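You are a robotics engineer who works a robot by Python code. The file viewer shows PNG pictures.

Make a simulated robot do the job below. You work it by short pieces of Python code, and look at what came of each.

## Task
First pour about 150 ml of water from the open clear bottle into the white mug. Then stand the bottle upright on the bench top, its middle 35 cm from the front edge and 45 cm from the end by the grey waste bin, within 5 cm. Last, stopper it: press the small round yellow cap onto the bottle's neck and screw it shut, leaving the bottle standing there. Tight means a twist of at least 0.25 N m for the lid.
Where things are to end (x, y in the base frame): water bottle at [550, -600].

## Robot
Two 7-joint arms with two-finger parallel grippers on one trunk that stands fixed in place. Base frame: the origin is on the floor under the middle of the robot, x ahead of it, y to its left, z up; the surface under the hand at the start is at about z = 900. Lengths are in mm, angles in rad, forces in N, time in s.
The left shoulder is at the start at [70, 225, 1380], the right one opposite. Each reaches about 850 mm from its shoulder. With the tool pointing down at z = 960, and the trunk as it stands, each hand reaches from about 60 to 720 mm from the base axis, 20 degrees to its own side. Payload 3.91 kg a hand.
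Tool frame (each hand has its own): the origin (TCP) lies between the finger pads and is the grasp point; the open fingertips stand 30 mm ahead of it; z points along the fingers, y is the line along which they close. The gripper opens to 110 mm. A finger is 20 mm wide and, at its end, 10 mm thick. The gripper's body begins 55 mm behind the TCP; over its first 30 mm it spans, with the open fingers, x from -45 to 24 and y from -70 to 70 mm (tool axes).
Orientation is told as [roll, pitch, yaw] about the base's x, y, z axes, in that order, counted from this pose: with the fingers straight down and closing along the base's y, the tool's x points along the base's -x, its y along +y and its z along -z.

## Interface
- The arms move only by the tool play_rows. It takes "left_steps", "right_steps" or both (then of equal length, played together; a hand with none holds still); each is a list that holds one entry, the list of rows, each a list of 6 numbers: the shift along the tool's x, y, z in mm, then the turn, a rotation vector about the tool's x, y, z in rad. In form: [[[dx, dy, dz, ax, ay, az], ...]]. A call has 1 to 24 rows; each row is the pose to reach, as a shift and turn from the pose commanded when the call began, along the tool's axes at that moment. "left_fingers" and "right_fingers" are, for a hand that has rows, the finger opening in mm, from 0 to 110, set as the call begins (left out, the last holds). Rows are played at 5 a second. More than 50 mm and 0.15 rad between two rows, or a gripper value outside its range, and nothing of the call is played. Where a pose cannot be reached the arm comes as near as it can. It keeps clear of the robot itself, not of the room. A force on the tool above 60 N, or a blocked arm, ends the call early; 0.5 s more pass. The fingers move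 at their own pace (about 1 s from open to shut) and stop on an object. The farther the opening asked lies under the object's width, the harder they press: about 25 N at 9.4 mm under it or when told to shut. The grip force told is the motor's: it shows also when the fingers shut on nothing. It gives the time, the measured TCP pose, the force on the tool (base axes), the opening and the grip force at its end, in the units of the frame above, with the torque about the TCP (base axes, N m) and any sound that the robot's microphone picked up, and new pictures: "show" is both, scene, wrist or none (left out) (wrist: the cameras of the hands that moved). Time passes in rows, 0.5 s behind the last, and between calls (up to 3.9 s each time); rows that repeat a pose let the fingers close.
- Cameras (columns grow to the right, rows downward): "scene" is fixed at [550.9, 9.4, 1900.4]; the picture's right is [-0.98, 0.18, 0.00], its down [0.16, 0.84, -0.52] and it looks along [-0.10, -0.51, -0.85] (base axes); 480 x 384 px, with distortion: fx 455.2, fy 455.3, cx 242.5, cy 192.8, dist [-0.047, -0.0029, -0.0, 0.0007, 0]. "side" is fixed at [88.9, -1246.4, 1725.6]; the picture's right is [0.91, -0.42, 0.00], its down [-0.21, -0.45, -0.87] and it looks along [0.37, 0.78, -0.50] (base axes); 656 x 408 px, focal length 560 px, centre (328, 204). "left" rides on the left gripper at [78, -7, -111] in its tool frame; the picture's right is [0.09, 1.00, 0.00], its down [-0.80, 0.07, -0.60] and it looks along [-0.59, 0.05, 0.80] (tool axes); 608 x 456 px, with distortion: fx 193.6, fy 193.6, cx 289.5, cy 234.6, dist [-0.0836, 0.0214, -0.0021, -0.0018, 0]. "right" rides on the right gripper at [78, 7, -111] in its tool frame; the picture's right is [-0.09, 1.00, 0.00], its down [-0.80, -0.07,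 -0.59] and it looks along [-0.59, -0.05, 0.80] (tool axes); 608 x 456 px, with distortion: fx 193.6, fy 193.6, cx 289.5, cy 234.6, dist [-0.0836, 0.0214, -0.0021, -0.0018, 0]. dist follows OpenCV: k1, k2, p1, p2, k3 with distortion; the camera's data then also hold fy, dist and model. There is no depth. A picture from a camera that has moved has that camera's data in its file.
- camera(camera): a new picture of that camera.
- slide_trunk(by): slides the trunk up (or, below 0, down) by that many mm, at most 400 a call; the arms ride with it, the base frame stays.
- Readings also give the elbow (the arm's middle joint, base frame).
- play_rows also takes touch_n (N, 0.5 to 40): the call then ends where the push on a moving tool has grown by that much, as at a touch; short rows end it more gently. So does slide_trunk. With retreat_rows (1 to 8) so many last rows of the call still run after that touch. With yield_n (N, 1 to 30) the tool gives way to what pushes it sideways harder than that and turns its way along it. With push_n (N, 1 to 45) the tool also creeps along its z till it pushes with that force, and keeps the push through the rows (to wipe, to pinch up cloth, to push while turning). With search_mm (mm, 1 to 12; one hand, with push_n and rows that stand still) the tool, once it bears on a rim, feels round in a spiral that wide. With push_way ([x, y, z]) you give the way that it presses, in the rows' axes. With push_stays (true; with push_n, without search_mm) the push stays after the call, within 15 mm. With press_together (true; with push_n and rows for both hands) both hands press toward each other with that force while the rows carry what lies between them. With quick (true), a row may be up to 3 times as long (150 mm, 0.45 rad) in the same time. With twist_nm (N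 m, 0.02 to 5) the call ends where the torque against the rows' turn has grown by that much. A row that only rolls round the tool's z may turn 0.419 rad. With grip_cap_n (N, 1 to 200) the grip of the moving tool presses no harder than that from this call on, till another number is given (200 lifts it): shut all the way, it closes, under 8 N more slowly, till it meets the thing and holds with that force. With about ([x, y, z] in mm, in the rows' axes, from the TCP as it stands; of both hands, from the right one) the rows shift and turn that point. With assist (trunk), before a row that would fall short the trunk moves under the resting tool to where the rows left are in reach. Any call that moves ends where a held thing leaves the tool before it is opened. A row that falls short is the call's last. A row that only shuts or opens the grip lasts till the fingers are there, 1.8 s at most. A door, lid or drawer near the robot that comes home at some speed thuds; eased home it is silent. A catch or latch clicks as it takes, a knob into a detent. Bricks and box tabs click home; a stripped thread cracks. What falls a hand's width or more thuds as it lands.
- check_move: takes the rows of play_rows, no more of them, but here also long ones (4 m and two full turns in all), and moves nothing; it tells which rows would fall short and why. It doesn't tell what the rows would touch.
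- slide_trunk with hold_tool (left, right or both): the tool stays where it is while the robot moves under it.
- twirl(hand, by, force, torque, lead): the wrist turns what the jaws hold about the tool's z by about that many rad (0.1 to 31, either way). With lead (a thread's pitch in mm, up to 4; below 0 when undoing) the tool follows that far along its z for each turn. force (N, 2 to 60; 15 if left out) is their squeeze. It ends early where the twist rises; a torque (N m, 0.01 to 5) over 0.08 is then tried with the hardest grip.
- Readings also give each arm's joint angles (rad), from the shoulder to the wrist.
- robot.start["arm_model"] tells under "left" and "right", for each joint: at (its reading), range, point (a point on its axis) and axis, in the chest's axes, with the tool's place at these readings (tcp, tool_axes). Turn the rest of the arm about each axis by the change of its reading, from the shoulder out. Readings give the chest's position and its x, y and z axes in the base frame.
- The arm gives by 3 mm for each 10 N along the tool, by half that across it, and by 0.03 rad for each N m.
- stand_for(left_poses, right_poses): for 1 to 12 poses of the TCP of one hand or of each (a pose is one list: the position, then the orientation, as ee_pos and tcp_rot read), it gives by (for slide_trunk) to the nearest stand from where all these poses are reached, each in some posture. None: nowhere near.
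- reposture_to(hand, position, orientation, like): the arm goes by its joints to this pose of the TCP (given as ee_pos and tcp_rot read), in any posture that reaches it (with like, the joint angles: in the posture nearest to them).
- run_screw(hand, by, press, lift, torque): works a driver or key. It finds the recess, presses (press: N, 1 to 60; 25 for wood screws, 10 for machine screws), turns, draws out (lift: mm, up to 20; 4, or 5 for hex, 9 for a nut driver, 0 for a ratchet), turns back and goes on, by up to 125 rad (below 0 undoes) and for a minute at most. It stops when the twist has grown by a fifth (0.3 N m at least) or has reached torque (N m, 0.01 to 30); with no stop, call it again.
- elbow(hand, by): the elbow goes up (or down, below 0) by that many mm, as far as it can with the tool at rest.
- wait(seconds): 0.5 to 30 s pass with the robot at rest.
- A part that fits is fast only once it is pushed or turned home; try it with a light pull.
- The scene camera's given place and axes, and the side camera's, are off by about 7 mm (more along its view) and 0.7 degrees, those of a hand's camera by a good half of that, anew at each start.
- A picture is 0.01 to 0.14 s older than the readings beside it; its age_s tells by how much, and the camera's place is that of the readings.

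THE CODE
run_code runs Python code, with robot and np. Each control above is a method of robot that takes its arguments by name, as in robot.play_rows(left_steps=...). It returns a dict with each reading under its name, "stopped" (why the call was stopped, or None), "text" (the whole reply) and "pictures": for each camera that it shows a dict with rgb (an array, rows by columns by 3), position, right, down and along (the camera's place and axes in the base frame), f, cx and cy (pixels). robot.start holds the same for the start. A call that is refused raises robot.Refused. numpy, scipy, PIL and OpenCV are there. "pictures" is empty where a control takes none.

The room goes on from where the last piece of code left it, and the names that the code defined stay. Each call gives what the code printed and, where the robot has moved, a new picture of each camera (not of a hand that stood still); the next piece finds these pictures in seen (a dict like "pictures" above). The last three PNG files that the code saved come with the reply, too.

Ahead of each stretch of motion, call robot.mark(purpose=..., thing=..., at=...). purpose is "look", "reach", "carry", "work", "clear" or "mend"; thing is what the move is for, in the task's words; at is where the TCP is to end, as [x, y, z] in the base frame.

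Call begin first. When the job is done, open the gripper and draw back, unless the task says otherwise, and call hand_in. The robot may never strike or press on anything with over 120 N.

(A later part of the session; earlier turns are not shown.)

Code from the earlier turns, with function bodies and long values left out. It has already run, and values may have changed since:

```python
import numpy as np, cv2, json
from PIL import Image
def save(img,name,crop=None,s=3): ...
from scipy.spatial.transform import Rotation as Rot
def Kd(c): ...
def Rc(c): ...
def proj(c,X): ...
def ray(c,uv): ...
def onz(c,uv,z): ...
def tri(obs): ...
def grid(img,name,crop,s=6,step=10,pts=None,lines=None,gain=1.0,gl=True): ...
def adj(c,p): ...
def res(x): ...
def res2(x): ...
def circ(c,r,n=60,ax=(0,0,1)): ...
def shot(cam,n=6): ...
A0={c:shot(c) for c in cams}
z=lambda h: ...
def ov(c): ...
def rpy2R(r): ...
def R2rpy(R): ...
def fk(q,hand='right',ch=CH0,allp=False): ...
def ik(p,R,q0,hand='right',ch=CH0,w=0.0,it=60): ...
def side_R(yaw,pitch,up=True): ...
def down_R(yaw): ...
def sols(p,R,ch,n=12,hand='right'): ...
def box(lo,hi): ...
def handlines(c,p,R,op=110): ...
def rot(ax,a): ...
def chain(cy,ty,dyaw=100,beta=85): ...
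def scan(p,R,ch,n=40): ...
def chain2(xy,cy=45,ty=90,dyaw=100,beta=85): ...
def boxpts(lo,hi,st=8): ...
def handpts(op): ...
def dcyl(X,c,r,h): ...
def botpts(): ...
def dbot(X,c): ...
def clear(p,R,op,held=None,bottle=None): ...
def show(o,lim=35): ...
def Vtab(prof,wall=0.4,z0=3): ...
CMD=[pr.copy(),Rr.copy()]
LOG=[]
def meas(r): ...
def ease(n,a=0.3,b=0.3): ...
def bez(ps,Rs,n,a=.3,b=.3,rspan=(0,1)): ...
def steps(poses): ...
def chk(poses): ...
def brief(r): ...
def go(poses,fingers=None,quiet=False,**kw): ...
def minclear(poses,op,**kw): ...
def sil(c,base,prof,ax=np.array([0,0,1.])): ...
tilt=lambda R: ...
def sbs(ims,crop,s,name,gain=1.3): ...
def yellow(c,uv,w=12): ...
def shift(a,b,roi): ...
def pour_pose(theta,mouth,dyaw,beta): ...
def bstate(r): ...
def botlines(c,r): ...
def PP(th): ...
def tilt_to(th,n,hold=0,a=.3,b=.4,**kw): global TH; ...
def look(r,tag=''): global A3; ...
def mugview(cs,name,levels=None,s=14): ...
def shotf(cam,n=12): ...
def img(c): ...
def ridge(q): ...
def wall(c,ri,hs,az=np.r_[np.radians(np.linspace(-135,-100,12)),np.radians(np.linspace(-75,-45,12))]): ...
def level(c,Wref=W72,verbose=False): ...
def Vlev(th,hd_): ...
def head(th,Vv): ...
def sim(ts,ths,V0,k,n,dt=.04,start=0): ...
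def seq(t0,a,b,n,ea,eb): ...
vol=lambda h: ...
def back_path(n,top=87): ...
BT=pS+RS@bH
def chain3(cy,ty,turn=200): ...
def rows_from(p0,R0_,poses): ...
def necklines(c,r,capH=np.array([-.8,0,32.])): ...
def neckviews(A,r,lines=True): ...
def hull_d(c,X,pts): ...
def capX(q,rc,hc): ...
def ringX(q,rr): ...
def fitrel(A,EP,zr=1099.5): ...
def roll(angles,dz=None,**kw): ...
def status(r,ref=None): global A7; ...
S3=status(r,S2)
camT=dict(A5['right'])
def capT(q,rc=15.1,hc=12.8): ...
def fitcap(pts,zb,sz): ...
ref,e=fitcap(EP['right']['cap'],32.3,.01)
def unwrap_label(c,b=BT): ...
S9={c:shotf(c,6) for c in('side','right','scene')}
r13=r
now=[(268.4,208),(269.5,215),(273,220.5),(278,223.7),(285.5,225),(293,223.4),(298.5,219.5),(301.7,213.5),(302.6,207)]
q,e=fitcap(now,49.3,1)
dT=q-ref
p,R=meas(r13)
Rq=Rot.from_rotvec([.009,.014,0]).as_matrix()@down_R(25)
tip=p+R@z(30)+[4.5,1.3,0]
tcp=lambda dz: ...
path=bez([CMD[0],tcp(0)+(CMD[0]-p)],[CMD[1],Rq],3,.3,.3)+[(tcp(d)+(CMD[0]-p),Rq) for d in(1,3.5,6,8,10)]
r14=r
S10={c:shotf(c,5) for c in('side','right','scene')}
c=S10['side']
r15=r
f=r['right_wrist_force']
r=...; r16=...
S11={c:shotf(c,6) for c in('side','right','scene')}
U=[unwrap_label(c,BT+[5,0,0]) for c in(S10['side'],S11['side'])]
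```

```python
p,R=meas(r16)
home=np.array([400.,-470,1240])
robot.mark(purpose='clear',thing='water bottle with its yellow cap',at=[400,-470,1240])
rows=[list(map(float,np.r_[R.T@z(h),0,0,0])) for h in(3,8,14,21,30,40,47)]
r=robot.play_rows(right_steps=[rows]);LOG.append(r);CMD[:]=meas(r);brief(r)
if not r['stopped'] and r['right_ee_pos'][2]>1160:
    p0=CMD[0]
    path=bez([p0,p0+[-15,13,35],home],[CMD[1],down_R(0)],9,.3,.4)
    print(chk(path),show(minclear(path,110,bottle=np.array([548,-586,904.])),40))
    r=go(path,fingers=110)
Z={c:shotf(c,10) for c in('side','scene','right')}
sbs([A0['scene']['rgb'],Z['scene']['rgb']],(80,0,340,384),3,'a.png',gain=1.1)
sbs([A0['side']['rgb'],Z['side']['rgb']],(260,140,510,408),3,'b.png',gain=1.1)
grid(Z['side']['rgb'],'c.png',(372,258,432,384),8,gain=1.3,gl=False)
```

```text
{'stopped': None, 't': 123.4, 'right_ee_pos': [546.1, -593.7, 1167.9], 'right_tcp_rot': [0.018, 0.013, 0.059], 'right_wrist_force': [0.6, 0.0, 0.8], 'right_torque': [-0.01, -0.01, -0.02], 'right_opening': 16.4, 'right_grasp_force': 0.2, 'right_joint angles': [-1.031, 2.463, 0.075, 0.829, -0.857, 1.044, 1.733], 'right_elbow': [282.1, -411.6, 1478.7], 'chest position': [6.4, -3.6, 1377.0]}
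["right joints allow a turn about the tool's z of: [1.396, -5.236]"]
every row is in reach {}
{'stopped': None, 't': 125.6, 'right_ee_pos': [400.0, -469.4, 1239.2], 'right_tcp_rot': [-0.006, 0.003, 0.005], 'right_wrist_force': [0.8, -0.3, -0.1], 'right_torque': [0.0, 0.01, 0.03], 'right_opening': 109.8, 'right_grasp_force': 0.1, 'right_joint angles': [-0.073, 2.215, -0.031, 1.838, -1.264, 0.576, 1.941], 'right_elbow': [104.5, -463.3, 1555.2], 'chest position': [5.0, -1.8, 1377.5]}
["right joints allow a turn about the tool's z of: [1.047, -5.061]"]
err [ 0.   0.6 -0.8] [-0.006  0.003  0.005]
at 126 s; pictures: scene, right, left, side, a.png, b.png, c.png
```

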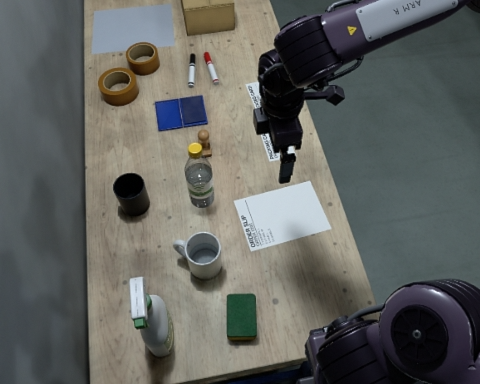

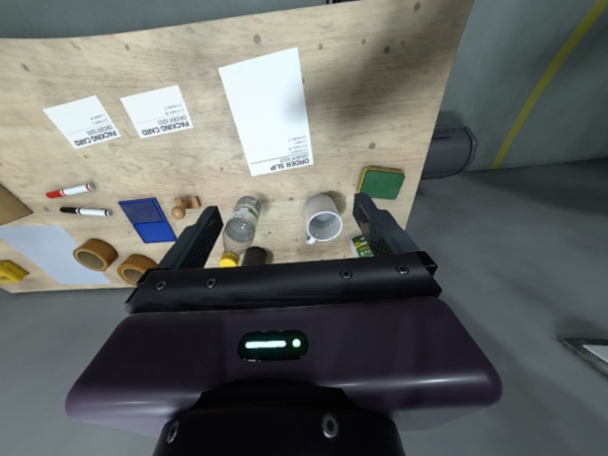

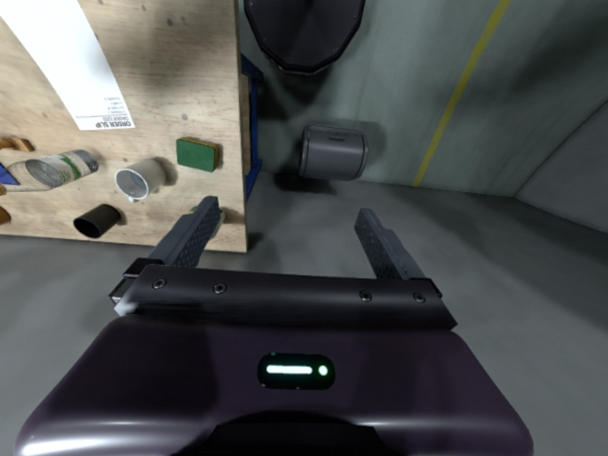

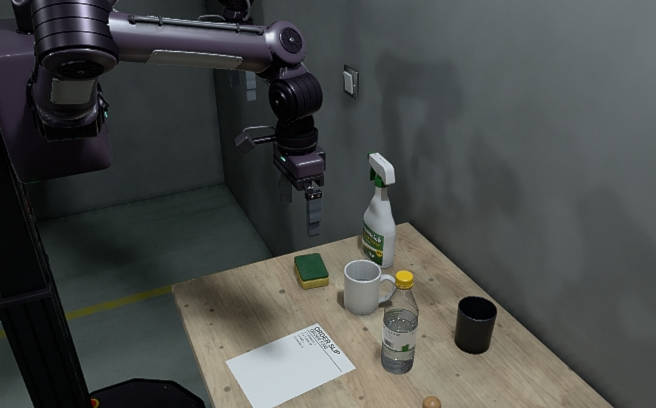

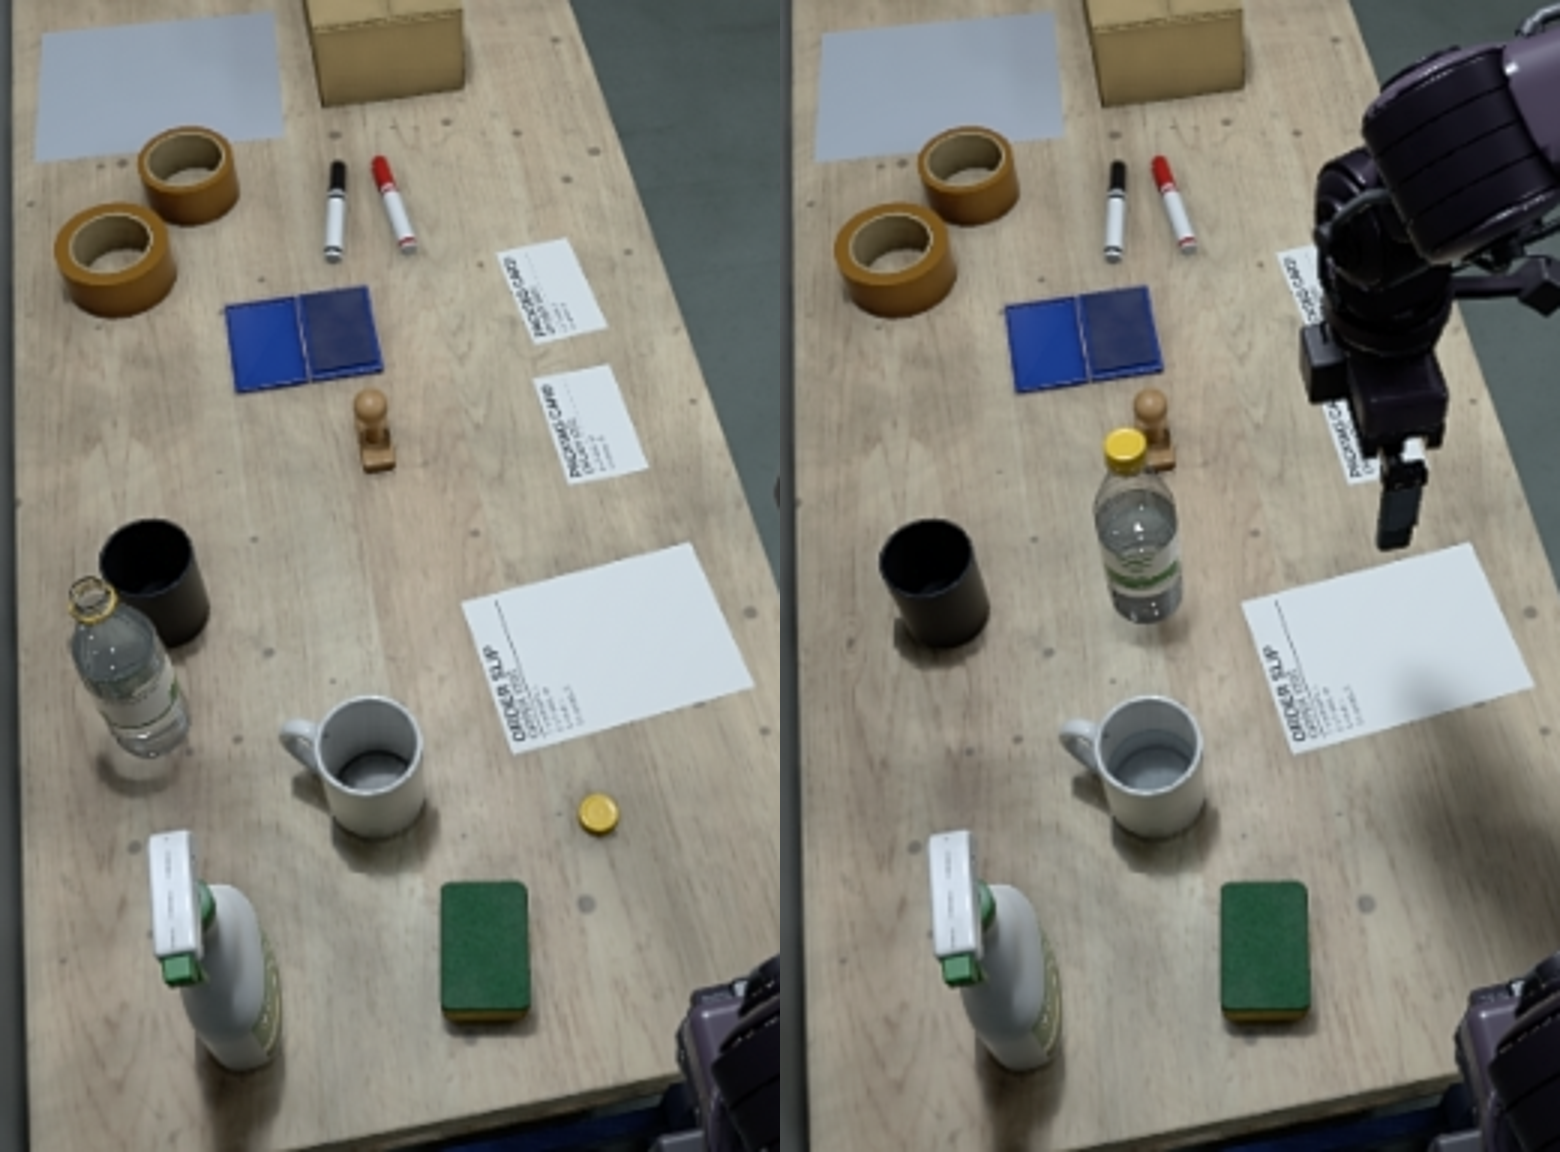

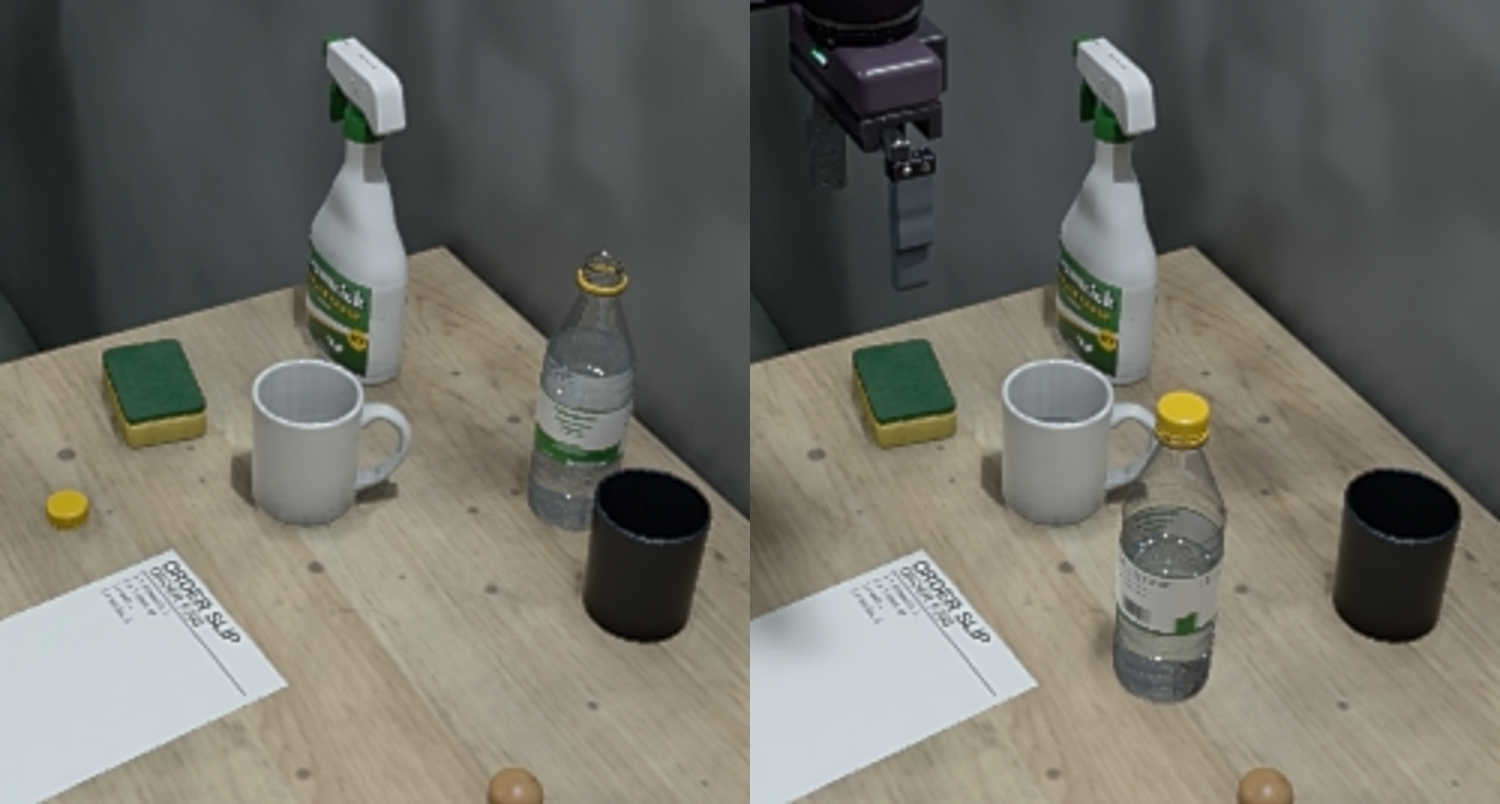

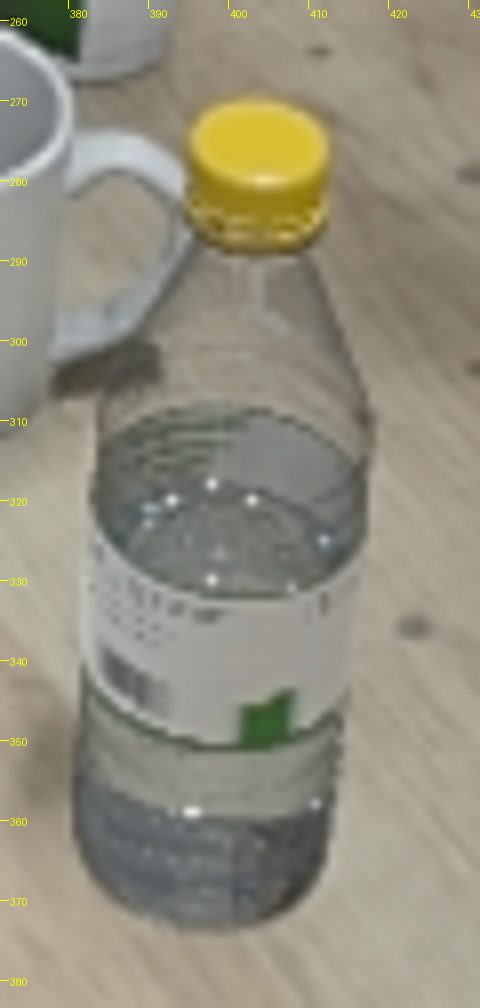

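```python
X,e=tri([(Z['side'],(403.9,275.3)),(Z['scene'],(194.5,147.6))]);print(X,e,np.hypot(X[0]-550,X[1]+600))
```

```text
[ 549.71  -587.029 1115.246] [array([-0.4,  0.1]), array([-0.3, -0.1])] 12.974625537974186
at 126 s; pictures: none, as the robot has not moved
```

Request:
hand_in()

```text
Handed in.
```

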